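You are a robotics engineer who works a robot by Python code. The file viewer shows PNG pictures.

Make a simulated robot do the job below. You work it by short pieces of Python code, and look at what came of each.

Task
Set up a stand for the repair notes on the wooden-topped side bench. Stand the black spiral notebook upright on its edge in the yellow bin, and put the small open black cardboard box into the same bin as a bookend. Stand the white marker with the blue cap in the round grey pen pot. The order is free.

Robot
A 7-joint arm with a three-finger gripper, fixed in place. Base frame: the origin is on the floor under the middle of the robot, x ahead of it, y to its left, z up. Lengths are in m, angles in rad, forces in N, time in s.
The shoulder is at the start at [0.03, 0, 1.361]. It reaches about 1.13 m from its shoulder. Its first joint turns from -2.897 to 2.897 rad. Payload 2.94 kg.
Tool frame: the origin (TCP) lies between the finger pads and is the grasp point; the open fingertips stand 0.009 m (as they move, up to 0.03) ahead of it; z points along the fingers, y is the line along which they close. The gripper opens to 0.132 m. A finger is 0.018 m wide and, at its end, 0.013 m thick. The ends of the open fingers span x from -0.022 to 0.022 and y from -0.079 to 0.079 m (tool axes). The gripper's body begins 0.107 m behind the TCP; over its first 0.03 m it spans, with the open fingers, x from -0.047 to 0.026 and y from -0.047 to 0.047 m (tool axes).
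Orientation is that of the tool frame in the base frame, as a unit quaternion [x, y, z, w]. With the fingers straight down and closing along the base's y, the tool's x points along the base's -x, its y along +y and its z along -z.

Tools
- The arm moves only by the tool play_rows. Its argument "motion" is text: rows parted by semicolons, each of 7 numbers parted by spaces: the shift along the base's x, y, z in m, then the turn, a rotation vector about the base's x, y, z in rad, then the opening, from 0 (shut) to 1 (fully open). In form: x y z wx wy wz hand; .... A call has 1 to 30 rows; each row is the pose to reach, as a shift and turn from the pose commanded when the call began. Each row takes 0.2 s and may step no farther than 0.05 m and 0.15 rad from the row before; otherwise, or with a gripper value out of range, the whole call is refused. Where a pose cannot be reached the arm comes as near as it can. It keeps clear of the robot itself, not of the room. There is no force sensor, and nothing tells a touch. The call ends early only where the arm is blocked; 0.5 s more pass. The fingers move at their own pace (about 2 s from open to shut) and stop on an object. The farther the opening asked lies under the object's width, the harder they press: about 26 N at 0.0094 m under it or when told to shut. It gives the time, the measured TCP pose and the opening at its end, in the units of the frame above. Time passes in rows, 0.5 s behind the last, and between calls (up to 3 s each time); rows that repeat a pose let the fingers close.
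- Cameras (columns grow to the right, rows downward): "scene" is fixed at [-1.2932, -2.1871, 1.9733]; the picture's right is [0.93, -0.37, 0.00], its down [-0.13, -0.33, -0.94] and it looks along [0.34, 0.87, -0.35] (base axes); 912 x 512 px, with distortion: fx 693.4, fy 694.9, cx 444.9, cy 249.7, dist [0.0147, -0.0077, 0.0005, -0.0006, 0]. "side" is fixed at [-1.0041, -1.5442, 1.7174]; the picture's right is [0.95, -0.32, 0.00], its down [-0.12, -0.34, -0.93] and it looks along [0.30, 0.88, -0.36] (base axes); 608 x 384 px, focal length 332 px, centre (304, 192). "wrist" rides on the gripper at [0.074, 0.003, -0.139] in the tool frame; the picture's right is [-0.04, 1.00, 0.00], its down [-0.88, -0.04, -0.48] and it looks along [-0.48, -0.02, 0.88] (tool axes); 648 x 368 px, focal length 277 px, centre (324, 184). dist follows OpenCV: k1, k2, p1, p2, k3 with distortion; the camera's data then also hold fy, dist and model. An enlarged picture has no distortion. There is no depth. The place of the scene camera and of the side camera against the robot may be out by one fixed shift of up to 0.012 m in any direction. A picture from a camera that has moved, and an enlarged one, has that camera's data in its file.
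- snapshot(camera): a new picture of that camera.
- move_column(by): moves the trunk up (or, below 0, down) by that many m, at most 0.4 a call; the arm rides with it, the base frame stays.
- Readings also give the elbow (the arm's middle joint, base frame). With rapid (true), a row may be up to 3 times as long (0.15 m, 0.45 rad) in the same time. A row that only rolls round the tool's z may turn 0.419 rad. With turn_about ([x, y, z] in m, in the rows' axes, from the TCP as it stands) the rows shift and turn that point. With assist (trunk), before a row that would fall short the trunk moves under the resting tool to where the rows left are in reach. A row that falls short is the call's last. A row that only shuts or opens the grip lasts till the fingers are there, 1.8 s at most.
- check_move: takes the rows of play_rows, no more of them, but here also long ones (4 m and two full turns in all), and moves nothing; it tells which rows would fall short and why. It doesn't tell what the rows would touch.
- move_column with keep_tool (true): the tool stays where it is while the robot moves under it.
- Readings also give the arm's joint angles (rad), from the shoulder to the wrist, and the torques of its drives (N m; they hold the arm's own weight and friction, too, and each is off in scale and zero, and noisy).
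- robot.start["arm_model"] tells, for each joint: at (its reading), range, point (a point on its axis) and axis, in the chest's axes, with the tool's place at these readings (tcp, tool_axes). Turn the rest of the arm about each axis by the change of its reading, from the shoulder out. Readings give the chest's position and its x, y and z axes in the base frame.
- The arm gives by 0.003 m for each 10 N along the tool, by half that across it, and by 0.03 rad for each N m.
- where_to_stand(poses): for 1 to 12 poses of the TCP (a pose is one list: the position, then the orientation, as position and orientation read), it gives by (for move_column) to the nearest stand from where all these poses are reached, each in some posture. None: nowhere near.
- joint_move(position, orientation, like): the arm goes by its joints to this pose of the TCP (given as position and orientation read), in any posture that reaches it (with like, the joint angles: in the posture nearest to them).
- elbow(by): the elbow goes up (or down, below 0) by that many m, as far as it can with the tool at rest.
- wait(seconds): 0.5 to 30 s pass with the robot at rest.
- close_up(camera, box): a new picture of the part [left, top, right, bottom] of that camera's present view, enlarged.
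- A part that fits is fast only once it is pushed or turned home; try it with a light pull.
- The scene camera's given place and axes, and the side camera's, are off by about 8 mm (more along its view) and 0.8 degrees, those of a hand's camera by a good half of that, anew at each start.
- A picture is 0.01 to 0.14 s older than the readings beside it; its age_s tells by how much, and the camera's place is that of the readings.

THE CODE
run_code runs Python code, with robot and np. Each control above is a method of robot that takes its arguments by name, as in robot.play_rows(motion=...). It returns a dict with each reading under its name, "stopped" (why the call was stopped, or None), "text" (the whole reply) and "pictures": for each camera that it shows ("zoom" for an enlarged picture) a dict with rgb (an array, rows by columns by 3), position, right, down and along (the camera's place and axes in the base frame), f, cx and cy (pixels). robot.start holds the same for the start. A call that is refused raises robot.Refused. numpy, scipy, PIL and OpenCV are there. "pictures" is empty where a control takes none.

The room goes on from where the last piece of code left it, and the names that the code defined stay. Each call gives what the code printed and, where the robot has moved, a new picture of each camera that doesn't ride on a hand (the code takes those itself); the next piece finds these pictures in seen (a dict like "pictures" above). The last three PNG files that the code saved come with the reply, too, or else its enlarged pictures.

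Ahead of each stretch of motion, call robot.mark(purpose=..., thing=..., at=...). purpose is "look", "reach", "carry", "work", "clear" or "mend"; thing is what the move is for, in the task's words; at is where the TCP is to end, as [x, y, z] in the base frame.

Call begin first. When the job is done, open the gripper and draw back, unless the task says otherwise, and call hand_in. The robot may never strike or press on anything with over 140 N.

Request:
begin()

```text
The code runs in /workdir/runs/start0.
clock: 0.0
position: [0.552, -0.2319, 1.2753]
orientation: [0.0, 1.0, 0.0, 0.0]
finger_gap: 0.1321
joint angles: [0.422, 0.133, 0.515, 1.503, 0.002, 0.988, -0.422]
joint torques: [1.03, -27.13, -23.93, -12.45, 0.06, 0.02, 0.12]
elbow: [0.2103, -0.0792, 1.7347]
trunk travel left (down, up): [-0.425, 0.115]
chest position: [0.0061, 0.0001, 1.3603]
chest axes: [[1.0, 0.0, -0.0042], [0.0, 1.0, 0.0007], [0.0042, -0.0007, 1.0]]
at 0 s; pictures: scene, side
```

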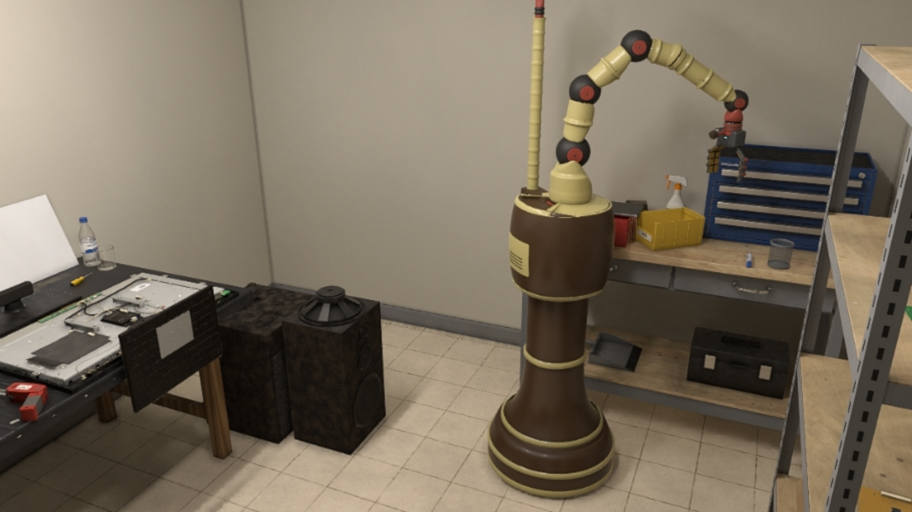

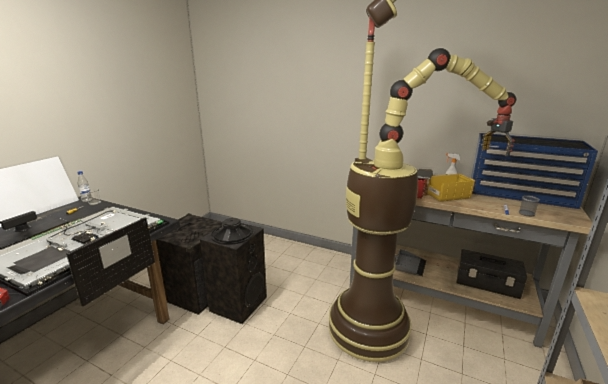

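```python
from PIL import Image
import json
def save(p,name):
    Image.fromarray(np.asarray(p['rgb']).astype(np.uint8)).save(name)
print({k:v for k,v in robot.start.items() if k not in('pictures',)})
a=robot.close_up(camera='scene',box=[590,140,830,300]); 
print(a['text']); za=a['pictures']['zoom']; print({k:v for k,v in za.items() if k!='rgb'}, za['rgb'].shape)
save(za,'a.png')
b=robot.close_up(camera='side',box=[400,130,580,250]); zb=b['pictures']['zoom']; save(zb,'b.png')
c=robot.snapshot(camera='wrist'); w0=c['pictures']['wrist']; save(w0,'c.png'); print({k:v for k,v in w0.items() if k!='rgb'})
```

```text
{'stopped': None, 'text': 'clock: 0.0\nposition: [0.552, -0.2319, 1.2753]\norientation: [0.0, 1.0, 0.0, 0.0]\nfinger_gap: 0.1321\njoint angles: [0.422, 0.133, 0.515, 1.503, 0.002, 0.988, -0.422]\njoint torques: [1.03, -27.13, -23.93, -12.45, 0.06, 0.02, 0.12]\nelbow: [0.2103, -0.0792, 1.7347]\ntrunk travel left (down, up): [-0.425, 0.115]\nchest position: [0.0061, 0.0001, 1.3603]\nchest axes: [[1.0, 0.0, -0.0042], [0.0, 1.0, 0.0007], [0.0042, -0.0007, 1.0]]', 'clock': 0.0, 'position': [0.552, -0.2319, 1.2753], 'orientation': [0.0, 1.0, 0.0, 0.0], 'finger_gap': 0.1321, 'joint angles': [0.422, 0.133, 0.515, 1.503, 0.002, 0.988, -0.422], 'joint torques': [1.03, -27.13, -23.93, -12.45, 0.06, 0.02, 0.12], 'elbow': [0.2103, -0.0792, 1.7347], 'trunk travel left (down, up)': [-0.425, 0.115], 'chest position': [0.0061, 0.0001, 1.3603], 'chest axes': [[1.0, 0.0, -0.0042], [0.0, 1.0, 0.0007], [0.0042, -0.0007, 1.0]], 'arm_model': {'at': [0.42185, 0.13195, 0.5147, 1.50343, 0.0014, 0.98838, -0.42272], 'range': [[-2.86234, 2.86234], [-1.46608, 2.05949], [-0.45379, 1.65806], [0.03491, 2.56563], [-2.86234, 2.86234], [-2.00713, 2.00713], [-3.00197, 3.00197]], 'point': [[0.0251, 0.0008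, -0.1768], [0.0243, 0.0009, 0.0012], [0.0502, -0.011, 0.223], [0.2028, -0.0796, 0.377], [0.3245, -0.1342, 0.34], [0.5395, -0.2305, 0.1873], [0.54, -0.2306, 0.1173]], 'axis': [[0.0042, -0.0007, -1.0], [0.4095, 0.9123, 0.0011], [0.4095, 0.9123, 0.0011], [0.4095, 0.9123, 0.0011], [0.7657, -0.343, -0.5441], [0.4102, 0.912, 0.0023], [0.0073, -0.0008, -1.0]], 'slides': [False, False, False, False, False, False, False], 'tcp': [0.5414, -0.2307, -0.0807], 'tool_axes': [[-1.0, -0.0001, -0.0073], [-0.0001, 1.0, -0.0008], [0.0073, -0.0008, -1.0]]}}
3.22 times; it has an f, cx and cy of its own
{'position': array([-1.2932, -2.1871,  1.9733]), 'right': array([ 0.9307, -0.3659,  0.    ]), 'down': array([-0.1283, -0.3264, -0.9365]), 'along': array([ 0.3426,  0.8715, -0.3507]), 'f': 2233.2, 'cx': -396.0, 'cy': 352.3, 'age_s': 0.041} (514, 912, 3)
{'position': array([ 0.4772, -0.2294,  1.4129]), 'right': array([4.140e-02, 9.992e-01, 2.000e-04]), 'down': array([ 0.879 , -0.0365,  0.4754]), 'along': array([ 0.4749, -0.0195, -0.8798]), 'f': 277.0, 'cx': 324.0, 'cy': 184.0, 'age_s': 0.042}
at 0 s; pictures: a.png, b.png, c.png
```

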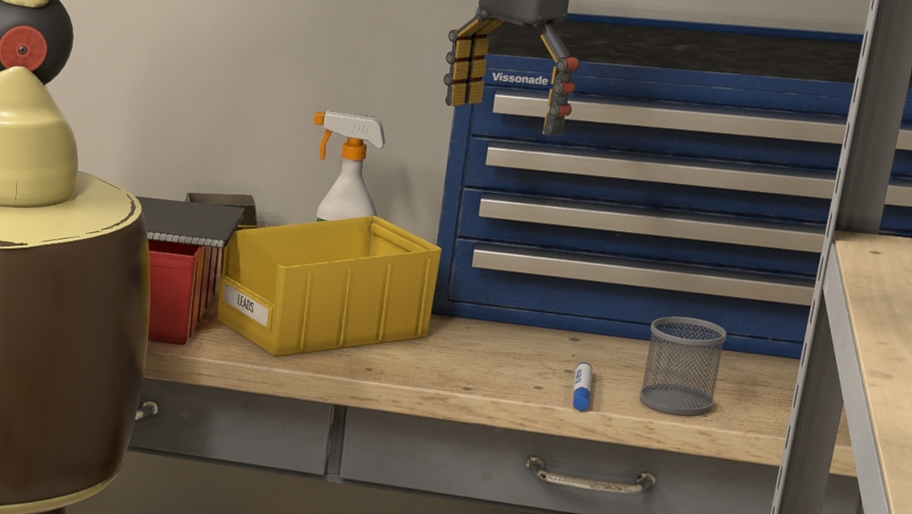

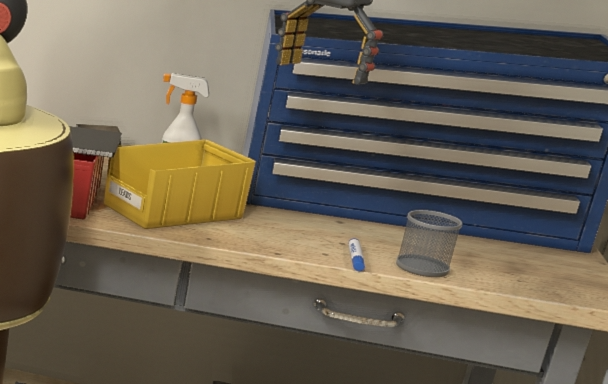

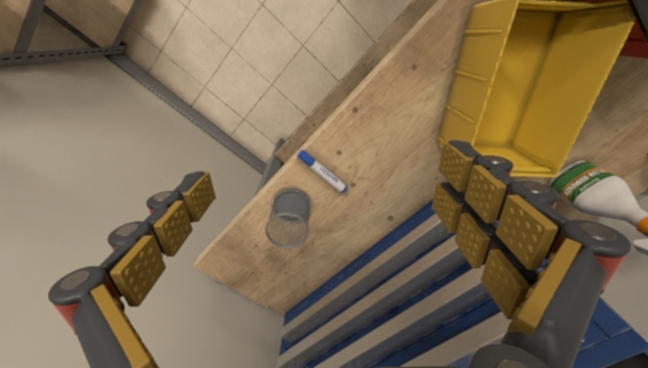

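```python
a=robot.close_up(camera='scene',box=[600,165,720,265]); z1=a['pictures']['zoom']; save(z1,'a.png')
b=robot.close_up(camera='side',box=[405,145,485,210]); z2=b['pictures']['zoom']; save(z2,'b.png')
c=robot.close_up(camera='wrist',box=[420,0,648,200]); z3=c['pictures']['zoom']; save(z3,'c.png')
for z in (z1,z2,z3): print({k:v for k,v in z.items() if k!='rgb'}, z['rgb'].shape)
```

```text
{'position': array([-1.2932, -2.1871,  1.9733]), 'right': array([ 0.9307, -0.3659,  0.    ]), 'down': array([-0.1283, -0.3264, -0.9365]), 'along': array([ 0.3426,  0.8715, -0.3507]), 'f': 3572.1, 'cx': -650.9, 'cy': 435.1, 'age_s': 0.041} (514, 912, 3)
{'position': array([-1.0041, -1.5442,  1.7174]), 'right': array([ 0.9469, -0.3214,  0.    ]), 'down': array([-0.1168, -0.344 , -0.9317]), 'along': array([ 0.2994,  0.8823, -0.3633]), 'f': 1961.0, 'cx': -529.0, 'cy': 277.7, 'age_s': 0.035} (384, 608, 3)
{'position': array([ 0.4772, -0.2294,  1.4129]), 'right': array([4.140e-02, 9.992e-01, 2.000e-04]), 'down': array([ 0.879 , -0.0365,  0.4754]), 'along': array([ 0.4749, -0.0195, -0.8798]), 'f': 509.6, 'cx': 51.8, 'cy': 338.6, 'age_s': 0.042} (368, 648, 3)
at 0 s; pictures: a.png, b.png, c.png
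```

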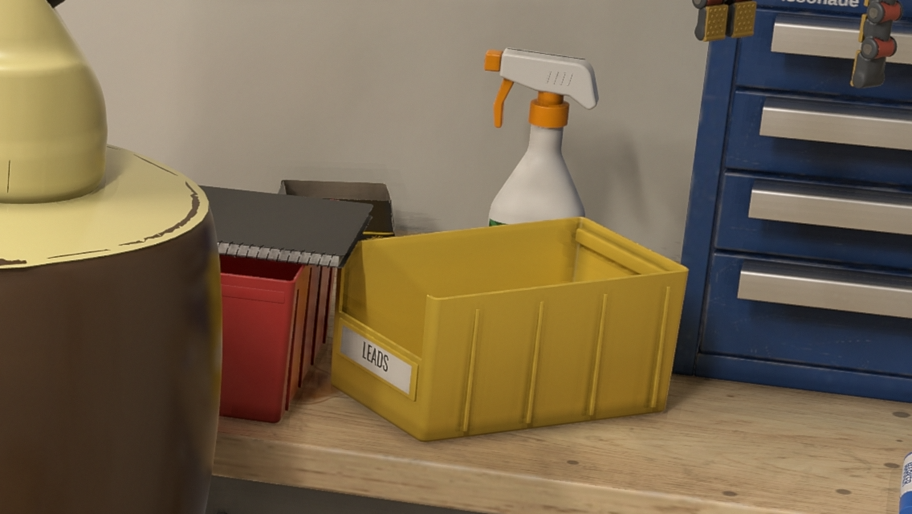

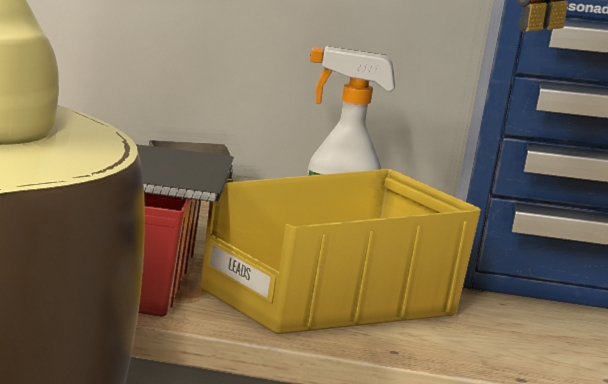

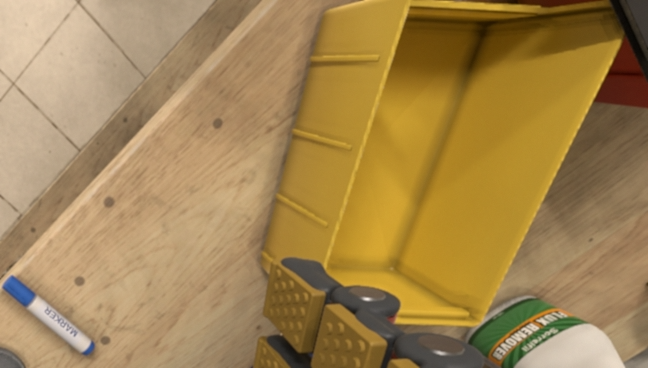

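```python
from scipy.spatial.transform import Rotation as Rot
from scipy.optimize import least_squares
def ray(p,u,v):
    d=np.array(p['along'])+np.array(p['right'])*(u-p['cx'])/p['f']+np.array(p['down'])*(v-p['cy'])/p.get('fy',p['f'])
    return np.array(p['position'],float), d/np.linalg.norm(d)
def proj(p,X):
    X=np.asarray(X,float)-np.array(p['position'])
    z=X@np.array(p['along'])
    return np.stack([p['cx']+p['f']*(X@np.array(p['right']))/z, p['cy']+p['f']*(X@np.array(p['down']))/z],-1)
def tri(*obs):
    A=np.zeros((3,3));b=np.zeros(3);rs=[]
    for p,u,v in obs:
        o,d=ray(p,u,v);M=np.eye(3)-np.outer(d,d);A+=M;b+=M@o;rs.append((o,M))
    X=np.linalg.solve(A,b)
    return X.round(4),[round(float(np.linalg.norm(M@(X-o))),4) for o,M in rs]
def onz(p,u,v,z):
    o,d=ray(p,u,v);return (o+d*(z-o[2])/d[2]).round(4)
m1=robot.close_up(camera='wrist',box=[250,130,370,260])['pictures']['zoom']; save(m1,'a.png')
m2=robot.close_up(camera='scene',box=[725,225,815,285])['pictures']['zoom']; save(m2,'b.png')
m3=robot.close_up(camera='side',box=[490,180,560,230])['pictures']['zoom']; save(m3,'c.png')
print(tri((za,580,409),(w0,301,154)), tri((zb,360,269),(w0,301,154)))
print(tri((za,584,365),(w0,346,191)), tri((zb,354,241),(w0,346,191)))
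print('bin near front top',tri((z1,427,296),(z3,408,3)),tri((z2,287,225),(z3,408,3)))
print('bin far back top',tri((z1,583,217),(z3,482,323)),tri((z2,387,170),(z3,482,323)))
print('bin near back bottom',tri((z1,667,410),(z3,262,258)),tri((z2,458,314),(z3,262,258)))
print('bin near front bottom',tri((z1,421,441),(z3,325,8)),tri((z2,277,332),(z3,325,8)))
```

```text
(array([ 0.6813, -0.293 ,  0.9636]), [0.0258, 0.0258]) (array([ 0.6763, -0.2775,  0.9036]), [0.0082, 0.0082])
(array([ 0.7536, -0.2161,  0.9811]), [0.0291, 0.0291]) (array([ 0.7591, -0.1897,  0.9109]), [0.0087, 0.0087])
bin near front top (array([ 0.4549, -0.0405,  1.0987]), [0.0041, 0.0041]) (array([0.4454, 0.0182, 1.0114]), [0.0113, 0.0113])
bin far back top (array([0.6343, 0.0215, 1.1312]), [0.0096, 0.0096]) (array([0.693 , 0.1508, 1.0086]), [0.0067, 0.0067])
bin near back bottom (array([ 0.6473, -0.0691,  0.9938]), [0.021, 0.021]) (array([ 0.6644, -0.0108,  0.8981]), [0.0048, 0.0048])
bin near front bottom (array([ 0.4545, -0.0389,  0.983 ]), [0.0057, 0.0057]) (array([0.4419, 0.0106, 0.8963]), [0.0058, 0.0058])
at 0 s; pictures: a.png, b.png, c.png
```

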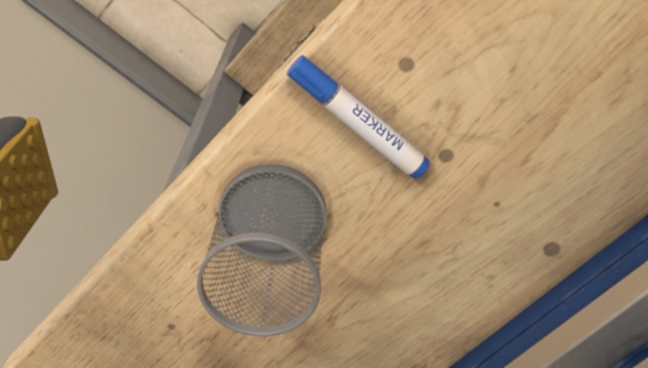

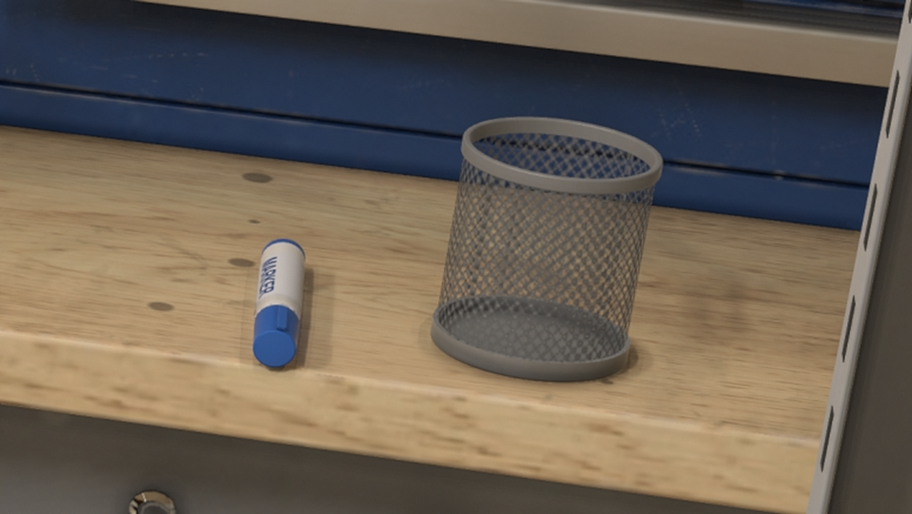

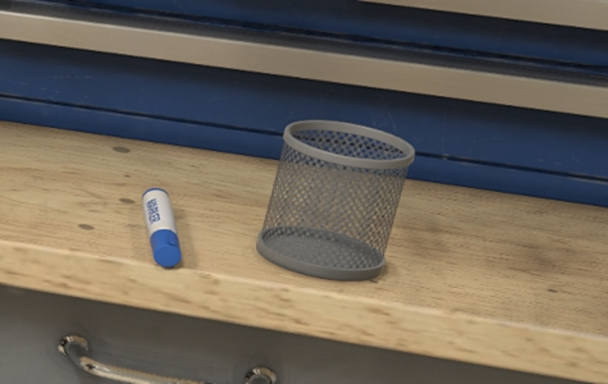

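```python
r1=robot.close_up(camera='scene',box=[540,15,780,190])['pictures']['zoom']; save(r1,'a.png')
r2=robot.close_up(camera='side',box=[365,35,535,165])['pictures']['zoom']; save(r2,'b.png')
am=robot.start['arm_model']; C=np.array(robot.start['chest position']); CA=np.array(robot.start['chest axes'])
J=np.array(am['point'])@CA+C
print(J.round(4), np.array(am['tcp'])@CA+C)
print(proj(r1,J).round(1)); print(proj(r2,J).round(1))
print(proj(r1,robot.start['position']),proj(r2,robot.start['position']))
```

```text
[[ 3.0500e-02  1.0000e-03  1.1834e+00]
 [ 3.0400e-02  1.0000e-03  1.3614e+00]
 [ 5.7200e-02 -1.1100e-02  1.5831e+00]
 [ 2.1050e-01 -7.9800e-02  1.7364e+00]
 [ 3.3200e-01 -1.3430e-01  1.6988e+00]
 [ 5.4640e-01 -2.3050e-01  1.5452e+00]
 [ 5.4660e-01 -2.3060e-01  1.4752e+00]] [ 0.54716106 -0.23054351  1.27716463]
[[157.3 577.4]
 [165.4 442.5]
 [200.3 265.1]
 [350.5 136.3]
 [460.3 169.2]
 [642.1 299.8]
 [634.2 357. ]]
[[126.3 382.5]
 [135.4 289.3]
 [164.8 163.7]
 [276.7  69.3]
 [355.   93.3]
 [481.  189. ]
 [472.1 230.4]]
[616.33960603 514.06249473] [450.60663501 342.20741195]
at 0 s; pictures: a.png, b.png
```

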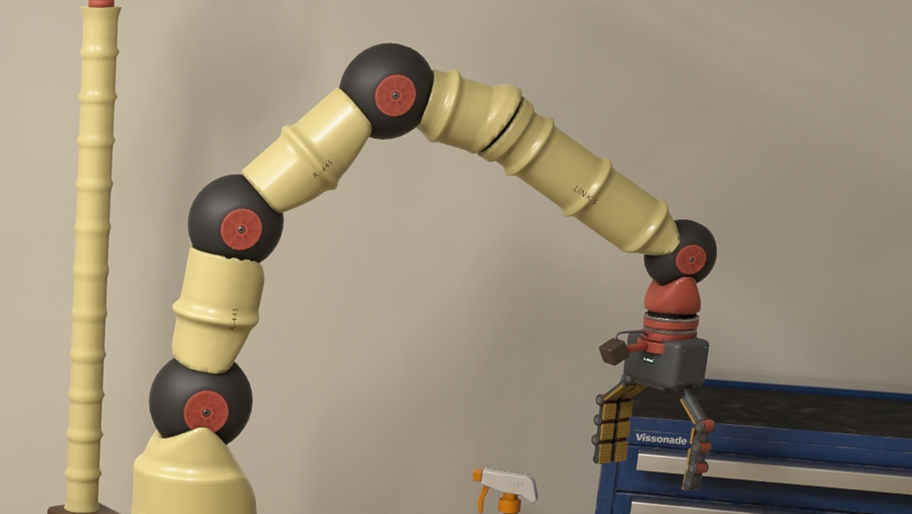

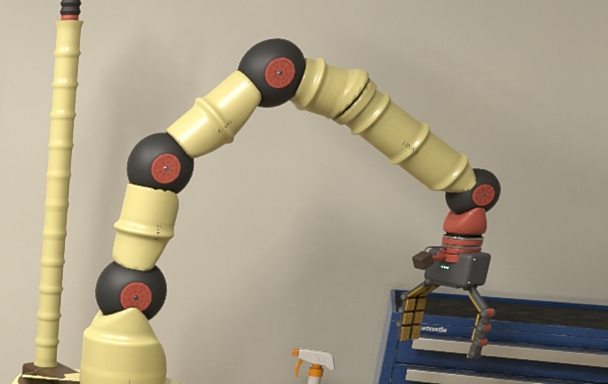

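```python
def camkey(p):
    P=np.array(p['position'])
    if np.linalg.norm(P-[-1.2932,-2.1871,1.9733])<.01: return 'scene'
    if np.linalg.norm(P-[-1.0041,-1.5442,1.7174])<.01: return 'side'
    return 'wrist'
corr={k:np.zeros(6) for k in('scene','side','wrist')}
def cc(p,c=None):
    c=(corr if c is None else c)[camkey(p)]
    R=np.stack([p['right'],p['down'],p['along']],1).astype(float)
    U,_,Vt=np.linalg.svd(R);R=U@Vt
    R2=R@Rot.from_rotvec(c[:3]).as_matrix()
    q=dict(p);q['position']=np.array(p['position'])+R@c[3:];q['right'],q['down'],q['along']=R2.T
    return q
OBS={};KNOWN={};PLANE=set()
def add(name,*o): OBS.setdefault(name,[]).extend(o)
def BA(verbose=True):
    global corr,PT,ZB
    names=list(OBS)
    X0=[KNOWN[n][0] if n in KNOWN else tri(*[(cc(p),u,v) for p,u,v in OBS[n]])[0] for n in names]
    x0=np.r_[corr['scene'],corr['side'],corr['wrist'],0.9,np.ravel(X0)]
    def res(x,ret=False):
        c={'scene':x[:6],'side':x[6:12],'wrist':x[12:18]};X=x[19:].reshape(-1,3);r=[];cache={};rep={}
        for k,sr,st in(('scene',.014,.010),('side',.014,.010),('wrist',.006,.003)):
            r+=list(c[k][:3]/sr)+list(c[k][3:]/st)
        for n,Xi in zip(names,X):
            if n in KNOWN: r+=list((Xi-KNOWN[n][0])/KNOWN[n][1])
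            if n in PLANE: r.append((Xi[2]-x[18])/.0005)
            for p,u,v in OBS[n]:
                if id(p) not in cache: cache[id(p)]=cc(p,c)
                e=proj(cache[id(p)],Xi)-[u,v]
                s=max(1.5,p['f']*(0.002 if camkey(p)=='wrist' else 0.0006))
                r+=list(e/s); rep.setdefault(n,[]).append(round(float(np.linalg.norm(e)),1))
        r.append((x[18]-.9)/1.)
        return rep if ret else np.array(r)
    s=least_squares(res,x0,loss='soft_l1',f_scale=2.,x_scale=0.01)
    x=s.x;corr={'scene':x[:6],'side':x[6:12],'wrist':x[12:18]};ZB=x[18]
    PT=dict(zip(names,x[19:].reshape(-1,3)));rep=res(x,True)
    if verbose:
        for k in corr: print(k,corr[k].round(4))
        print('ZB',round(ZB,4))
        for n in names: print(n,PT[n].round(4),rep[n])
for n,i,a,b in(('J2',1,(201,399),(131,291)),('J3',2,(236,220),(160,163)),('J4',3,(387,90),(273,72)),('J6',5,(681,253),(473,194))):
    KNOWN[n]=(J[i]+([0.004,-0.001,-0.002] if n=='J6' else 0),0.003); add(n,(r1,*a),(r2,*b))
add('k1',(m1,406,64),(m2,162,306),(m3,86,226));add('k2',(m1,446,156),(m2,241,262),(m3,126,200));add('k4',(m1,552,249),(m2,257,177),(m3,121,149))
add('k3',(m1,497,204),(m2,254,221))
PLANE|={'k1','k2','k3','k4','k5'}
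add('k5',(z3,217,123),(z1,573,462))
add('cap',(m1,295,66),(m2,274,347),(m3,168,257))
add('rim',(m1,259,284),(m2,562,150),(m3,349,141))
add('bin_nft',(z1,429,296),(z2,288,225),(z3,408,1))
add('bin_fbt',(z1,583,217),(z2,387,170),(z3,480,323))
add('bin_nbt',(z1,688,268),(z2,480,208))
add('bin_nbb',(z1,667,410),(z2,458,314),(z3,262,258))
add('bin_nfb',(z1,421,441),(z2,277,332),(z3,325,8))
add('nb1',(z1,372,205),(z2,232,157))
add('nb2',(z1,340,262),(z2,216,195))
add('box1',(z1,281,180),(z2,150,141))
add('box2',(z1,386,184),(z2,226,145))
add('spray',(z1,487,51),(z2,311,48))
BA()
```

```text
scene [-0.0189 -0.0145  0.0044 -0.0052  0.0031 -0.0053]
side [ 0.0011  0.0051 -0.0032 -0.0002  0.0046 -0.0045]
wrist [ 0.0034 -0.001   0.0021  0.002  -0.0003 -0.0034]
ZB 0.9009
J2 [0.032  0.     1.3607] [0.7, 1.1]
J3 [ 0.0584 -0.0118  1.5837] [0.9, 1.2]
J4 [ 0.2118 -0.081   1.7351] [0.4, 1.0]
J6 [ 0.5488 -0.2296  1.5423] [0.8, 1.5]
k1 [ 0.6817 -0.2063  0.9009] [0.2, 0.5, 0.5]
k2 [ 0.7557 -0.1772  0.9009] [1.3, 1.1, 0.8]
k4 [ 0.8438 -0.0926  0.9008] [1.0, 1.8, 0.4]
k3 [ 0.7999 -0.1381  0.9009] [0.6, 1.8]
k5 [ 0.5296 -0.0755  0.9008] [0.5, 1.6]
cap [ 0.6757 -0.2832  0.9102] [0.6, 3.1, 0.9]
rim [ 0.7946 -0.3109  0.9991] [1.0, 1.3, 0.6]
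bin_nft [0.448  0.009  1.0194] [7.7, 4.6, 4.9]
bin_fbt [0.6887 0.1351 1.0198] [1.9, 0.6, 0.5]
bin_nbt [ 0.67  -0.019  1.026] [0.1, 0.1]
bin_nbb [ 0.6667 -0.0179  0.9035] [2.4, 2.5, 5.2]
bin_nfb [0.4434 0.0042 0.9028] [2.4, 2.5, 2.5]
nb1 [0.5254 0.2025 1.0307] [0.1, 0.1]
nb2 [0.412  0.0878 1.0323] [1.8, 1.2]
box1 [0.6332 0.4813 0.9579] [0.7, 0.5]
box2 [0.7172 0.4363 0.9573] [0.4, 0.3]
spray [0.7171 0.315  1.1162] [0.1, 0.1]
at 0 s; pictures: none, as the robot has not moved
```

```python
W=cc(m1)
cap=onz(W,294,66,.911); tail=onz(W,424,170,.910); print(cap,tail,np.linalg.norm(tail-cap))
print('capwidth',np.linalg.norm(onz(W,303,56,.911)-onz(W,287,75,.911)),'cap end',onz(W,331,92,.911))
print('body', np.linalg.norm(onz(W,384,120,.91)-onz(W,367,142,.91)))
for uv in((198,284),(321,284),(259,233),(259,336)): print('rim',onz(W,*uv,.999))
for uv in((218,211),(328,211),(273,165)): print('base',onz(W,*uv,.905))
print('chest front foot',onz(W,452,367,.901),onz(W,647,216,.901))
print('bench edge',onz(W,345,0,.901),onz(W,10,365,.901))
S=cc(za)
print('chest corner foot',onz(S,432,316,.901), onz(S,800,358,.901))
print(tri((cc(r1),706,381),(cc(r2),393,290)))
def RT(z,x):
    z=np.array(z,float);z/=np.linalg.norm(z);x=np.array(x,float);x=x-z*(x@z);x/=np.linalg.norm(x)
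    return Rot.from_matrix(np.stack([x,np.cross(z,x),z],1))
cmdP=np.array(robot.start['position'],float);cmdR=Rot.from_quat(robot.start['orientation']);cmdG=1.0
from scipy.spatial.transform import Slerp
from scipy.interpolate import PchipInterpolator
def plan(wps,v=0.04,w=0.12,ease=True,start=None):
    # wps: list of (pos,Rot,grip); one flowing path through them
    P0,R0,G0=start or (cmdP,cmdR,cmdG)
    Ps=[np.array(P0)];Rs=[R0];Gs=[G0]
    for p,r,g in wps:
        Ps.append(np.array(p,float) if p is not None else Ps[-1]);Rs.append(r if r is not None else Rs[-1]);Gs.append(g if g is not None else Gs[-1])
    d=[max(np.linalg.norm(Ps[i+1]-Ps[i])/v,(Rs[i+1]*Rs[i].inv()).magnitude()/w,1e-3) for i in range(len(wps))]
    t=np.r_[0,np.cumsum(d)]
    fP=PchipInterpolator(t,np.array(Ps)) if len(wps)>1 else (lambda s:np.array([np.interp(s,t,np.array(Ps)[:,k]) for k in range(3)]).T)
    sl=Slerp(t,Rot.concatenate(Rs))
    n=max(1,int(np.ceil(t[-1])))
    while True:
        u=np.arange(1,n+1)/n
        if ease and n>3: 
            a=min(.3,1.5/n); vm=1/(1-a)
            u=np.where(u<a,vm*u*u/(2*a),np.where(u>1-a,1-vm*(1-u)**2/(2*a),vm*(u-a/2)))
        s=np.clip(u*t[-1],0,t[-1]);P=fP(s);R=sl(s);G=np.interp(s,t,Gs)
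        PP=np.vstack([P0,P]);RR=Rot.concatenate([R0,R])
        if np.linalg.norm(np.diff(PP,axis=0),axis=1).max()<=min(.0485,v*1.25) and (RR[1:]*RR[:-1].inv()).magnitude().max()<=min(.146,w*1.25): break
        n+=1
    return [(P[i],R[i],float(G[i])) for i in range(n)]
def rows(path,P0=None,R0=None):
    P0=cmdP if P0 is None else P0;R0=cmdR if R0 is None else R0
    return '; '.join(' '.join('%.5f'%x for x in np.r_[p-P0,(r*R0.inv()).as_rotvec(),np.clip(g,0,1)]) for p,r,g in path)
def show(r):
    print({k:r[k] for k in('stopped','clock','position','orientation','finger_gap','joint angles','joint torques','elbow','chest position') if k in r})
def play(path,**kw):
    global cmdP,cmdR,cmdG,last
    for i in range(0,len(path),30):
        ch=path[i:i+30]
        r=robot.play_rows(motion=rows(ch),**kw);last=r
        cmdP,cmdR,cmdG=np.array(ch[-1][0]),ch[-1][1],ch[-1][2]
        e=np.array(r['position'])-cmdP;er=(Rot.from_quat(r['orientation'])*cmdR.inv()).as_rotvec()
        if r['stopped'] or np.linalg.norm(e)>.006:
            print('!!',r['text']);print('err',e.round(4),er.round(3));return r
    show(r);print('err',e.round(4),er.round(3));return r
def chk(wps):
    P,R,G=cmdP,cmdR,cmdG;o=[]
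    for p,r,g in wps:
        P=np.array(p,float) if p is not None else P;R=r if r is not None else R;G=g if g is not None else G;o.append((P,R,G))
    print(robot.check_move(motion=rows(o))['text'])
def snap(name=None,box=None,cam='wrist'):
    p=robot.snapshot(camera=cam)['pictures'][cam] if box is None else robot.close_up(camera=cam,box=[int(b) for b in box])['pictures']['zoom']
    if name: save(p,name)
    return p
UP=np.array([0,0,1.])
m=(tail-cap);m[2]=0;m/=np.linalg.norm(m);print(m)
th=np.radians(10)
Rg=RT(-UP*np.cos(th)+m*np.sin(th),-m)
h=np.array([np.cos(np.radians(-45)),np.sin(np.radians(-45)),0]);ph=np.radians(30)
Rp=RT(h*np.cos(ph)-UP*np.sin(ph),UP)
chk([(cap+m*.02+[0,0,.12],Rg,.35),(cap+m*.02+[0,0,.02],Rg,.35),(cap+m*.02+[0,0,.12],Rg,0),([.79,-.31,1.16],Rp,0),([.79,-.31,1.02],Rp,0)])
print((Rp*Rg.inv()).magnitude())
```

```text
[ 0.6757 -0.284   0.911 ] [ 0.7626 -0.195   0.91  ] 0.12439296603908112
capwidth 0.0181958786542448 cap end [ 0.6963 -0.2597  0.911 ]
body 0.02150000000000008
rim [ 0.7922 -0.3509  0.999 ]
rim [ 0.7958 -0.2695  0.999 ]
rim [ 0.7536 -0.3062  0.999 ]
rim [ 0.8385 -0.3153  0.999 ]
base [ 0.7947 -0.3533  0.905 ]
base [ 0.7984 -0.2687  0.905 ]
base [ 0.7562 -0.3071  0.905 ]
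chest front foot [ 0.9662 -0.1715  0.901 ] [ 0.8164 -0.0212  0.901 ]
bench edge [ 0.6336 -0.2467  0.901 ] [ 0.9469 -0.5561  0.901 ]
chest corner foot [0.7287 0.0453 0.901 ] [ 1.0579 -0.2529  0.901 ]
(array([1.9168, 1.1367, 1.0023]), [0.0386, 0.0386])
[0.69861513 0.71549766 0.        ]
every row is in reach
1.8975599395716751
at 0 s; pictures: scene, side
```

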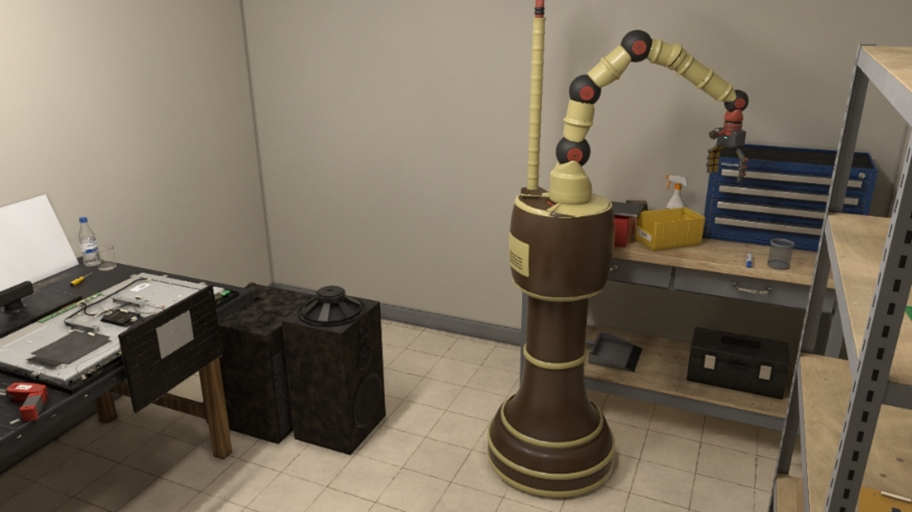

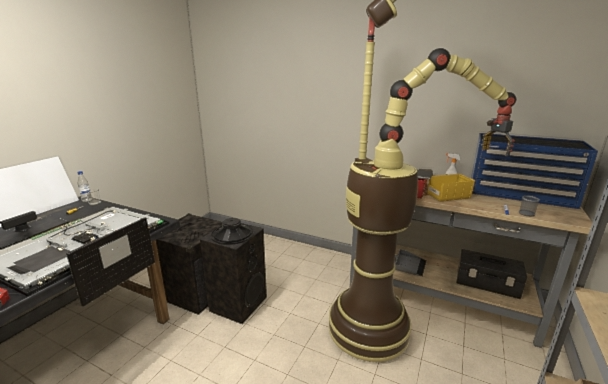

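```python
Rg=RT(-UP,-m)
g=cap+m*.024; g[2]=.933
robot.mark(purpose='reach',thing='white marker with the blue cap',at=g.tolist())
r=play(plan([(g+[0,0,.065],Rg,.30)]))
w1=snap('a.png')
s1=snap('b.png',[705,195,815,285],'scene');d1=snap('c.png',[475,160,555,225],'side')
```

```text
{'stopped': None, 'clock': 2.9, 'position': [0.6918, -0.2664, 0.9989], 'orientation': [-0.388, 0.922, 0.0, -0.003], 'finger_gap': 0.0394, 'joint angles': [0.384, 0.794, 0.52, 1.045, -0.002, 0.778, -1.18], 'joint torques': [0.79, -40.39, -26.06, -10.99, -0.06, 0.15, 0.14], 'elbow': [0.3863, -0.1435, 1.5373], 'chest position': [0.0086, -0.0016, 1.3601]}
err [-0.0007  0.0004  0.0009] [-0.002  0.006 -0.001]
at 3 s; pictures: scene, side, a.png, b.png, c.png
```

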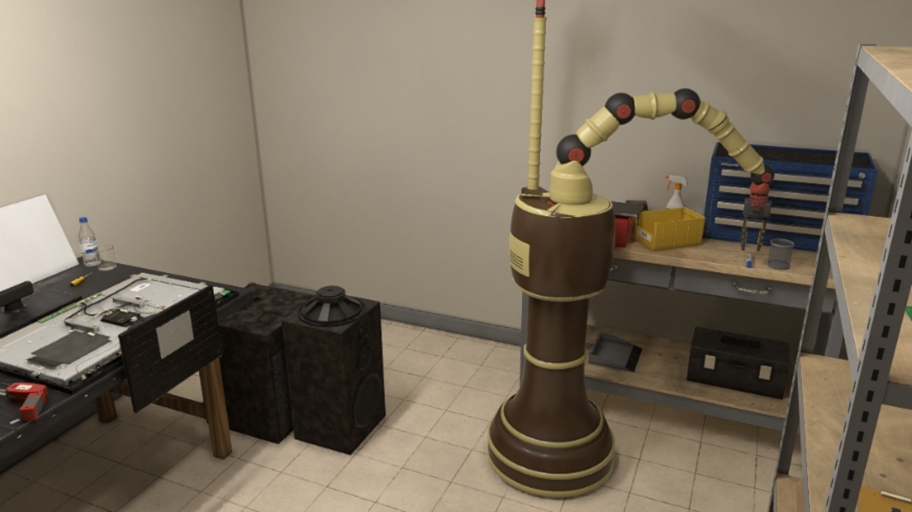

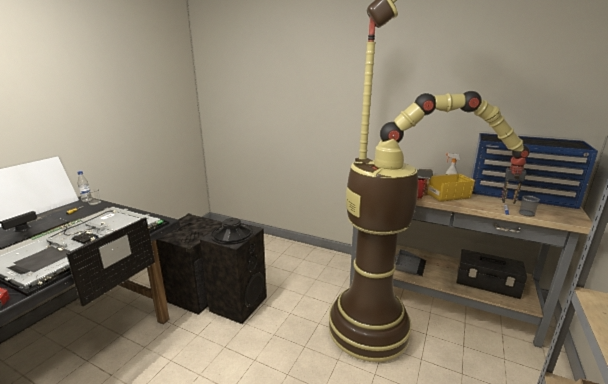

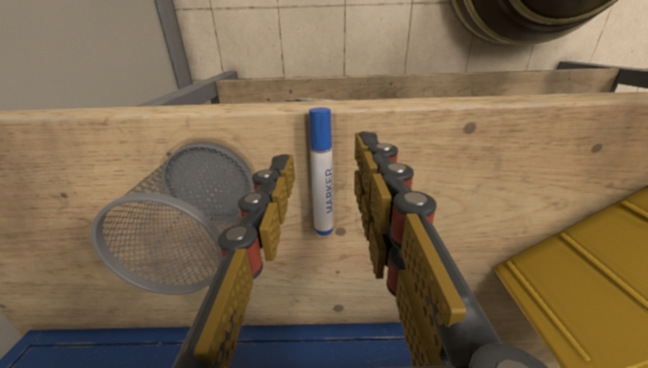

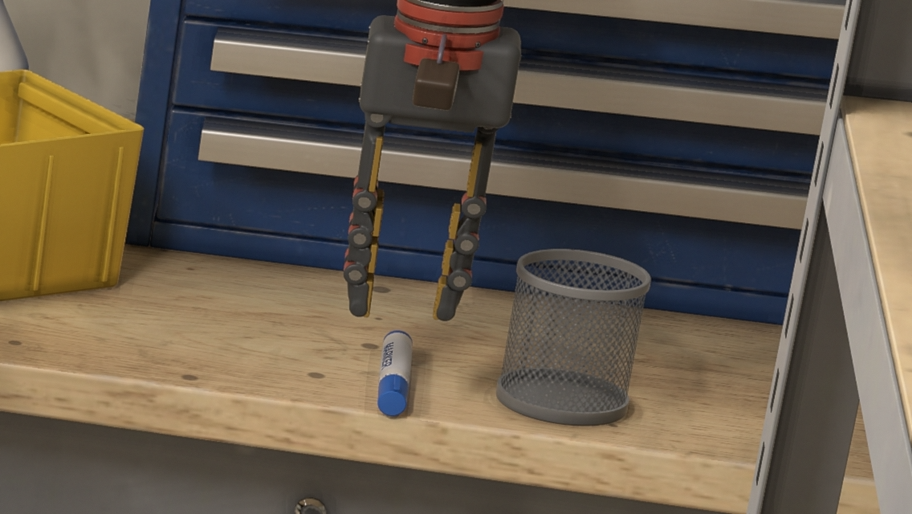

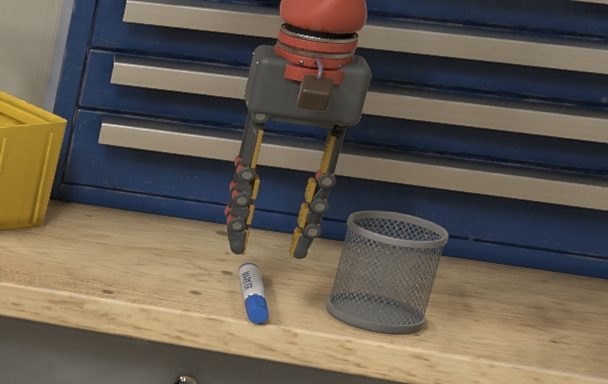

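```python
w1z=snap('a.png',[250,95,410,250]); w1p=snap('b.png',[80,130,280,305]); w1k=snap('c.png',[300,100,648,330])
def totool(X,r=None):
    r=r or last
    return Rot.from_quat(r['orientation']).inv().apply(np.array(X)-r['position']).round(4)
for n in('k1','k2','k3','k4','k5','cap','rim','bin_nbt','bin_nbb'): print(n,proj(cc(w1),PT[n]).round(1),proj(cc(w1z),PT[n]).round(1),proj(cc(w1k),PT[n]).round(1),proj(cc(w1p),PT[n]).round(1))
X=tri((cc(s1),368,317),(cc(d1),245,252),(cc(w1),356,133));print(X,totool(X[0]))
X=tri((cc(s1),436,319),(cc(d1),293,256),(cc(w1),291,155));print(X,totool(X[0]))
```

```text
k1 [374.9 166.9] [430.6 170.7] [211. 107.] [733.8  77.6]
k2 [341.8 229.4] [352.  319.1] [158.1 207. ] [664.2 209. ]
k3 [338.8 269.7] [345.  414.8] [153.3 271.6] [658.  293.9]
k4 [340.1 305.9] [348.1 500.6] [155.4 329.4] [660.7 369.9]
k5 [594.6 145.2] [952.  119.1] [562.4  72.3] [1195.7   31.9]
cap [319.7 108.7] [299.6  32.6] [122.7  14. ] [617.7 -44.7]
rim [164.2 244.4] [-69.4 354.7] [-125.9  231. ] [290.9 240.6]
bin_nbt [579.5 379.4] [916.2 675.1] [538.3 447. ] [1164.   524.4]
bin_nbb [495.5 261.5] [716.9 395.3] [403.9 258.4] [987.4 276.6]
(array([ 0.6604, -0.2648,  0.9706]), [0.0013, 0.0013, 0.0001]) [0.0207 0.0235 0.0285]
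(array([ 0.7001, -0.2848,  0.9698]), [0.0008, 0.0006, 0.0005]) [ 0.0072 -0.0189  0.0291]
at 3 s; pictures: a.png, b.png, c.png
```

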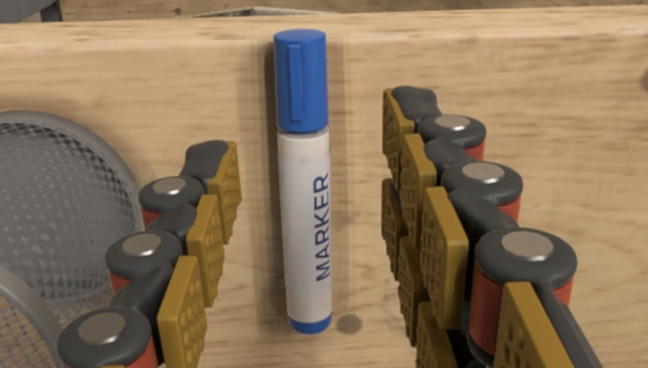

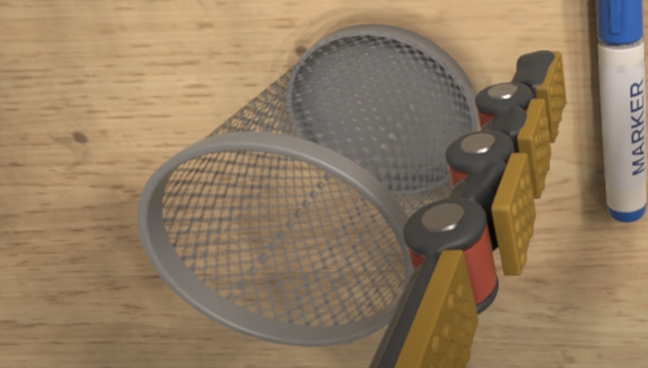

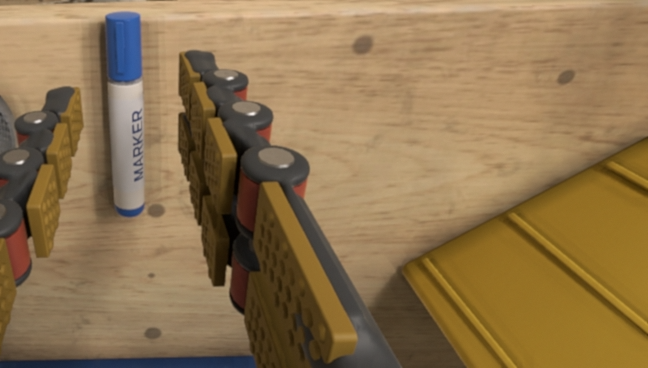

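```python
add('k2',(w1z,349,324));add('k3',(w1k,152,275));add('k4',(w1k,152,333));add('k5',(w1k,566,77))
add('k6',(w1k,363,44),(z3,109,202),(s1,16,342));PLANE.add('k6')
add('bin_nbb',(w1k,401,269))
OBS['bin_nft']=OBS['bin_nft'][:2]
BA()
def fitcirc(views,x0):
    a=np.linspace(0,2*np.pi,720)
    def res(x):
        Cc=np.stack([x[0]+x[3]*np.cos(a),x[1]+x[3]*np.sin(a),x[2]+0*a],1);r=[]
        for p,pts in views:
            uv=proj(cc(p),Cc)
            r+=[np.linalg.norm(uv-q,axis=1).min() for q in pts]
        return r
    s=least_squares(res,x0,diff_step=1e-3);return s.x.round(4),np.round(s.fun,1)
print(fitcirc([(w1p,[(139,215),(160,170),(240,133),(340,155),(390,200),(300,345),(200,305)]),(m1,[(198,284),(321,284),(259,233),(262,336)]),(m2,[(462,138),(663,165),(545,118)])],[.796,-.311,.999,.043]))
W=cc(w1z)
c2=onz(W,300,35,ZB+.010);t2=onz(W,310,325,ZB+.009);print(c2,t2,totool(c2),totool(t2))
print('w',np.linalg.norm(onz(W,275,100,.911)-onz(W,328,100,.911)),np.linalg.norm(onz(W,281,200,.91)-onz(W,331,200,.91)), totool(onz(W,302,131,.918)))
```

```text
scene [-0.0176 -0.0144  0.0028 -0.0042  0.0063 -0.0035]
side [ 0.002   0.0065 -0.0037 -0.0015  0.0045 -0.0004]
wrist [-0.0004 -0.0007 -0.0014  0.0041 -0.0006 -0.    ]
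ZB 0.9033
J2 [3.2200e-02 1.0000e-04 1.3615e+00] [0.8, 0.8]
J3 [ 0.0584 -0.0117  1.5843] [0.9, 1.4]
J4 [ 0.2115 -0.0808  1.7358] [0.3, 0.8]
J6 [ 0.5487 -0.2291  1.5435] [1.1, 1.5]
k1 [ 0.6829 -0.2047  0.9033] [0.1, 1.6, 0.4]
k2 [ 0.7562 -0.1759  0.9033] [1.2, 0.8, 0.7, 0.3]
k4 [ 0.8442 -0.0918  0.9033] [0.2, 1.1, 0.4, 0.7]
k3 [ 0.8    -0.1367  0.9033] [0.6, 0.8, 0.6]
k5 [ 0.5315 -0.0748  0.9033] [0.6, 2.3, 0.7]
cap [ 0.6777 -0.2809  0.9117] [0.6, 2.4, 0.8]
rim [ 0.7964 -0.3083  1.0004] [2.3, 2.9, 1.1]
bin_nft [0.4384 0.0052 1.0269] [0.1, 0.1]
bin_fbt [0.6867 0.1318 1.0233] [1.5, 1.3, 0.3]
bin_nbt [ 0.6724 -0.0163  1.0274] [0.3, 0.2]
bin_nbb [ 0.6715 -0.0139  0.9048] [1.9, 2.0, 6.5, 1.8]
bin_nfb [0.4457 0.0045 0.9041] [1.5, 1.1, 0.6]
nb1 [0.5253 0.2021 1.0333] [0.1, 0.1]
nb2 [0.4144 0.0906 1.0334] [2.2, 1.4]
box1 [0.6279 0.4738 0.9634] [0.7, 0.5]
box2 [0.7131 0.4308 0.9622] [0.4, 0.2]
spray [0.7147 0.3121 1.1198] [0.1, 0.0]
k6 [ 0.5991 -0.1732  0.9034] [1.3, 1.6, 174.9]
(array([ 0.7982, -0.3072,  0.998 ,  0.0421]), array([1.5, 4.3, 1.8, 4.4, 1.4, 2. , 0.6, 1.3, 2.9, 0.2, 1.3, 3. , 0.7,
       4.8]))
[ 0.6754 -0.2805  0.9133] [ 0.7633 -0.193   0.9123] [0.0211 0.0017 0.0857] [-0.1029 -0.      0.086 ]
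w 0.019031815467789703 0.01952434377898522 [-0.0117  0.0009  0.0808]
at 3 s; pictures: none, as the robot has not moved
```

```python
OBS['k6'][2]=(s1,189,377);add('k5',(s1,16,342));add('k1',(s1,316,375))
BA(False);print(ZB,corr)
g=np.array([.6915,-.2650,ZB+.0315])
robot.mark(purpose='reach',thing='white marker with the blue cap',at=g.tolist())
p=plan([(g,Rg,.28)],v=.025)
r=play(p+[(g,Rg,.05)])
w2=snap('a.png',[230,80,430,260]);s2=snap('b.png',[705,205,815,285],'scene')
```

```text
0.9025287050844262 {'scene': array([-0.01812449, -0.01394886,  0.00380554, -0.00559388,  0.00384698,
       -0.00192879]), 'side': array([ 0.00177134,  0.00636176, -0.00301956, -0.00165031,  0.00358756,
       -0.00076399]), 'wrist': array([-0.00079249,  0.00068349, -0.00331183,  0.003291  , -0.00103268,
        0.00045809])}
{'stopped': None, 'clock': 4.7, 'position': [0.6911, -0.2635, 0.9332], 'orientation': [-0.388, 0.922, 0.001, -0.002], 'finger_gap': 0.0184, 'joint angles': [0.382, 0.901, 0.531, 0.99, 0.0, 0.717, -1.18], 'joint torques': [1.25, -41.49, -25.14, -10.09, -0.09, -0.01, 0.13], 'elbow': [0.4056, -0.1485, 1.4898], 'chest position': [0.0099, -0.0018, 1.3599]}
err [-0.0004  0.0015 -0.0008] [ 0.     0.004 -0.001]
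at 5 s; pictures: scene, side, a.png, b.png
```

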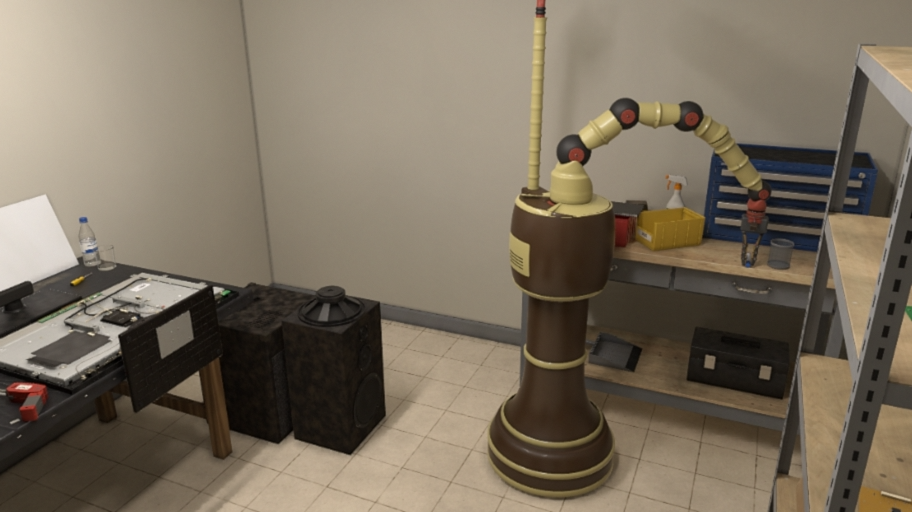

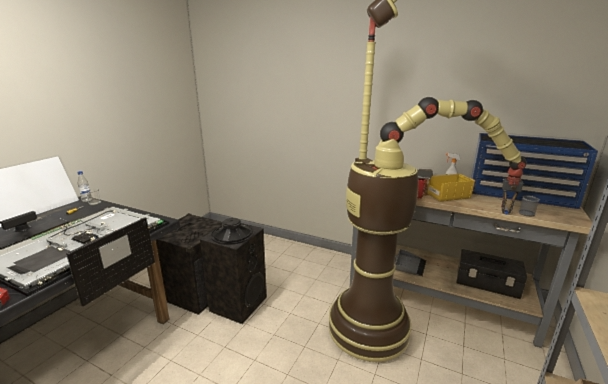

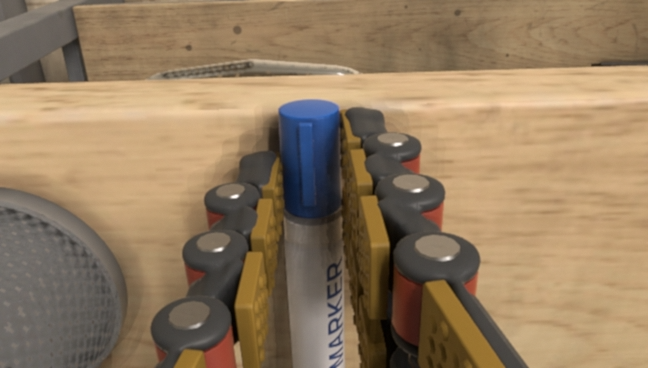

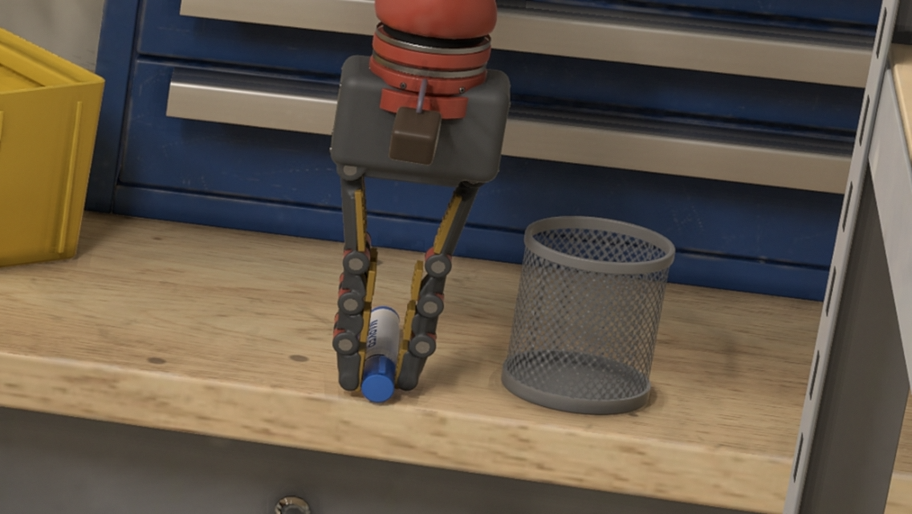

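```python
pot=np.array([.797,-.308,1.0]);ph=np.radians(22)
Rp=RT(h*np.cos(ph)-UP*np.sin(ph),UP)
tl=np.array([-.103,0,.021])
def tcp_for(X,R,loc): return np.array(X)-R.apply(loc)
pre=tcp_for(pot+[0,0,.022],Rp,tl);fin=tcp_for(np.r_[(pot-.022*h)[:2],.918],Rp,tl)
sl=Slerp([0,1],Rot.concatenate([Rg,Rp]))
path=plan([(g+[0,0,.045],sl(.03),.05),([.72,-.28,1.10],sl(.5),.05),(pre,Rp,.05)])
print(pre,fin,len(path))
for p,R,_ in path:
    t=p+R.apply(tl);print(p.round(3),'tail',t.round(3),'dpot',round(np.linalg.norm((t-pot)[:2]),3),'wrist',(p+R.apply([0,0,-.268])).round(3))
print(robot.check_move(motion=rows(path+[(fin,Rp,.05)]))['text'])
```

```text
[ 0.81051537 -0.32151537  1.12536668] [ 0.79495902 -0.30595902  1.02136668] 17
[ 0.692 -0.265  0.95 ] tail [ 0.763 -0.191  0.928] dpot 0.122 wrist [ 0.691 -0.262  1.218]
[ 0.692 -0.265  0.984] tail [ 0.759 -0.189  0.959] dpot 0.125 wrist [ 0.691 -0.25   1.252]
[ 0.693 -0.266  1.01 ] tail [ 0.753 -0.186  0.978] dpot 0.13 wrist [ 0.69  -0.228  1.275]
[ 0.695 -0.267  1.033] tail [ 0.748 -0.185  0.994] dpot 0.132 wrist [ 0.688 -0.207  1.294]
[ 0.699 -0.269  1.053] tail [ 0.745 -0.186  1.007] dpot 0.132 wrist [ 0.685 -0.187  1.307]
[ 0.704 -0.272  1.07 ] tail [ 0.742 -0.189  1.016] dpot 0.131 wrist [ 0.681 -0.169  1.316]
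[ 0.709 -0.274  1.084] tail [ 0.74  -0.194  1.023] dpot 0.127 wrist [ 0.676 -0.154  1.321]
[ 0.715 -0.277  1.094] tail [ 0.739 -0.2    1.027] dpot 0.122 wrist [ 0.67 -0.14  1.32]
[ 0.721 -0.281  1.101] tail [ 0.738 -0.208  1.027] dpot 0.116 wrist [ 0.663 -0.129  1.314]
[ 0.729 -0.284  1.107] tail [ 0.739 -0.217  1.027] dpot 0.108 wrist [ 0.656 -0.12   1.305]
[ 0.738 -0.289  1.112] tail [ 0.743 -0.228  1.026] dpot 0.097 wrist [ 0.65  -0.115  1.296]
[ 0.749 -0.294  1.116] tail [ 0.749 -0.241  1.025] dpot 0.083 wrist [ 0.644 -0.114  1.284]
[ 0.762 -0.3    1.12 ] tail [ 0.757 -0.255  1.025] dpot 0.067 wrist [ 0.64  -0.116  1.272]
[ 0.776 -0.306  1.123] tail [ 0.767 -0.27   1.024] dpot 0.048 wrist [ 0.637 -0.121  1.259]
[ 0.791 -0.313  1.124] tail [ 0.779 -0.286  1.023] dpot 0.028 wrist [ 0.635 -0.13   1.245]
[ 0.805 -0.319  1.125] tail [ 0.792 -0.302  1.022] dpot 0.008 wrist [ 0.635 -0.141  1.231]
[ 0.811 -0.322  1.125] tail [ 0.797 -0.308  1.022] dpot 0.0 wrist [ 0.635 -0.146  1.226]
every row is in reach
at 5 s; pictures: scene, side
```

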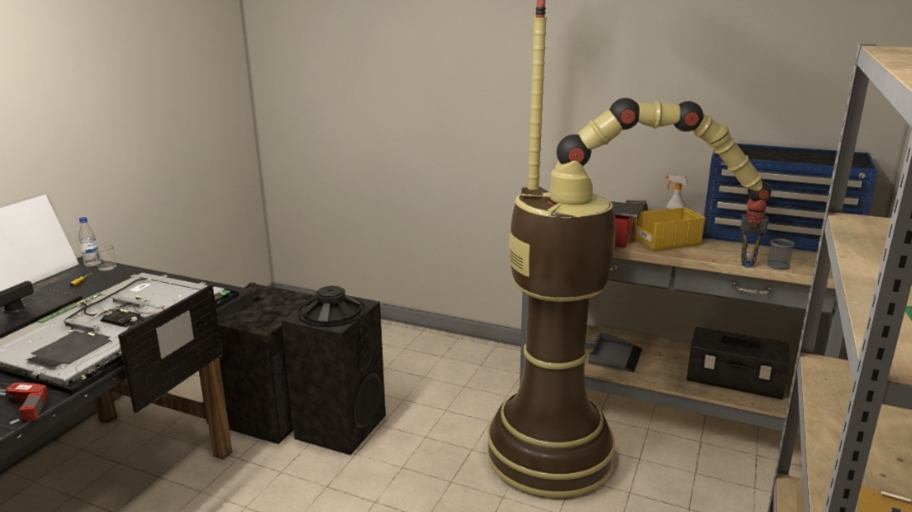

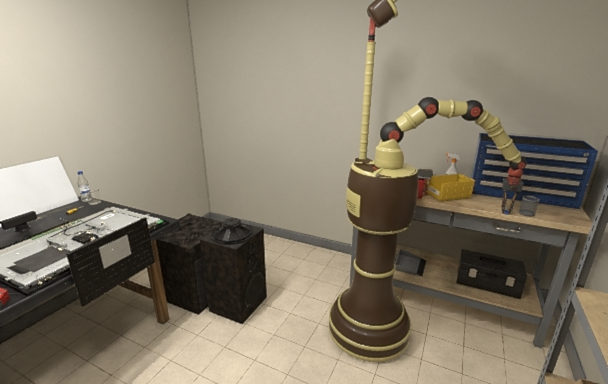

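```python
robot.mark(purpose='carry',thing='white marker with the blue cap',at=fin.tolist())
r=play(path)
w3=snap('a.png');s3=snap('b.png',[730,180,830,280],'scene');d3=snap('c.png',[485,150,565,225],'side')
t=np.array(r['position'])+Rot.from_quat(r['orientation']).apply(tl)
print(proj(cc(s3),t),proj(cc(d3),t),proj(cc(w3),t),proj(cc(w3),pot))
```

```text
{'stopped': None, 'clock': 9.3, 'position': [0.8084, -0.3215, 1.1252], 'orientation': [0.767, -0.317, 0.515, 0.212], 'finger_gap': 0.0184, 'joint angles': [0.241, 0.466, 1.063, 0.944, -2.257, 0.665, -0.539], 'joint torques': [1.5, -36.43, -26.7, -11.28, -0.62, 1.8, 0.04], 'elbow': [0.3421, -0.0799, 1.5279], 'chest position': [0.0076, -0.0004, 1.3603]}
err [-0.0021  0.     -0.0002] [0.004 0.002 0.002]
[470.00612517 294.49038651] [336.68048371 229.54965011] [323.13403239 283.46343922] [322.54723688 290.0862046 ]
at 9 s; pictures: scene, side, a.png, b.png, c.png
```

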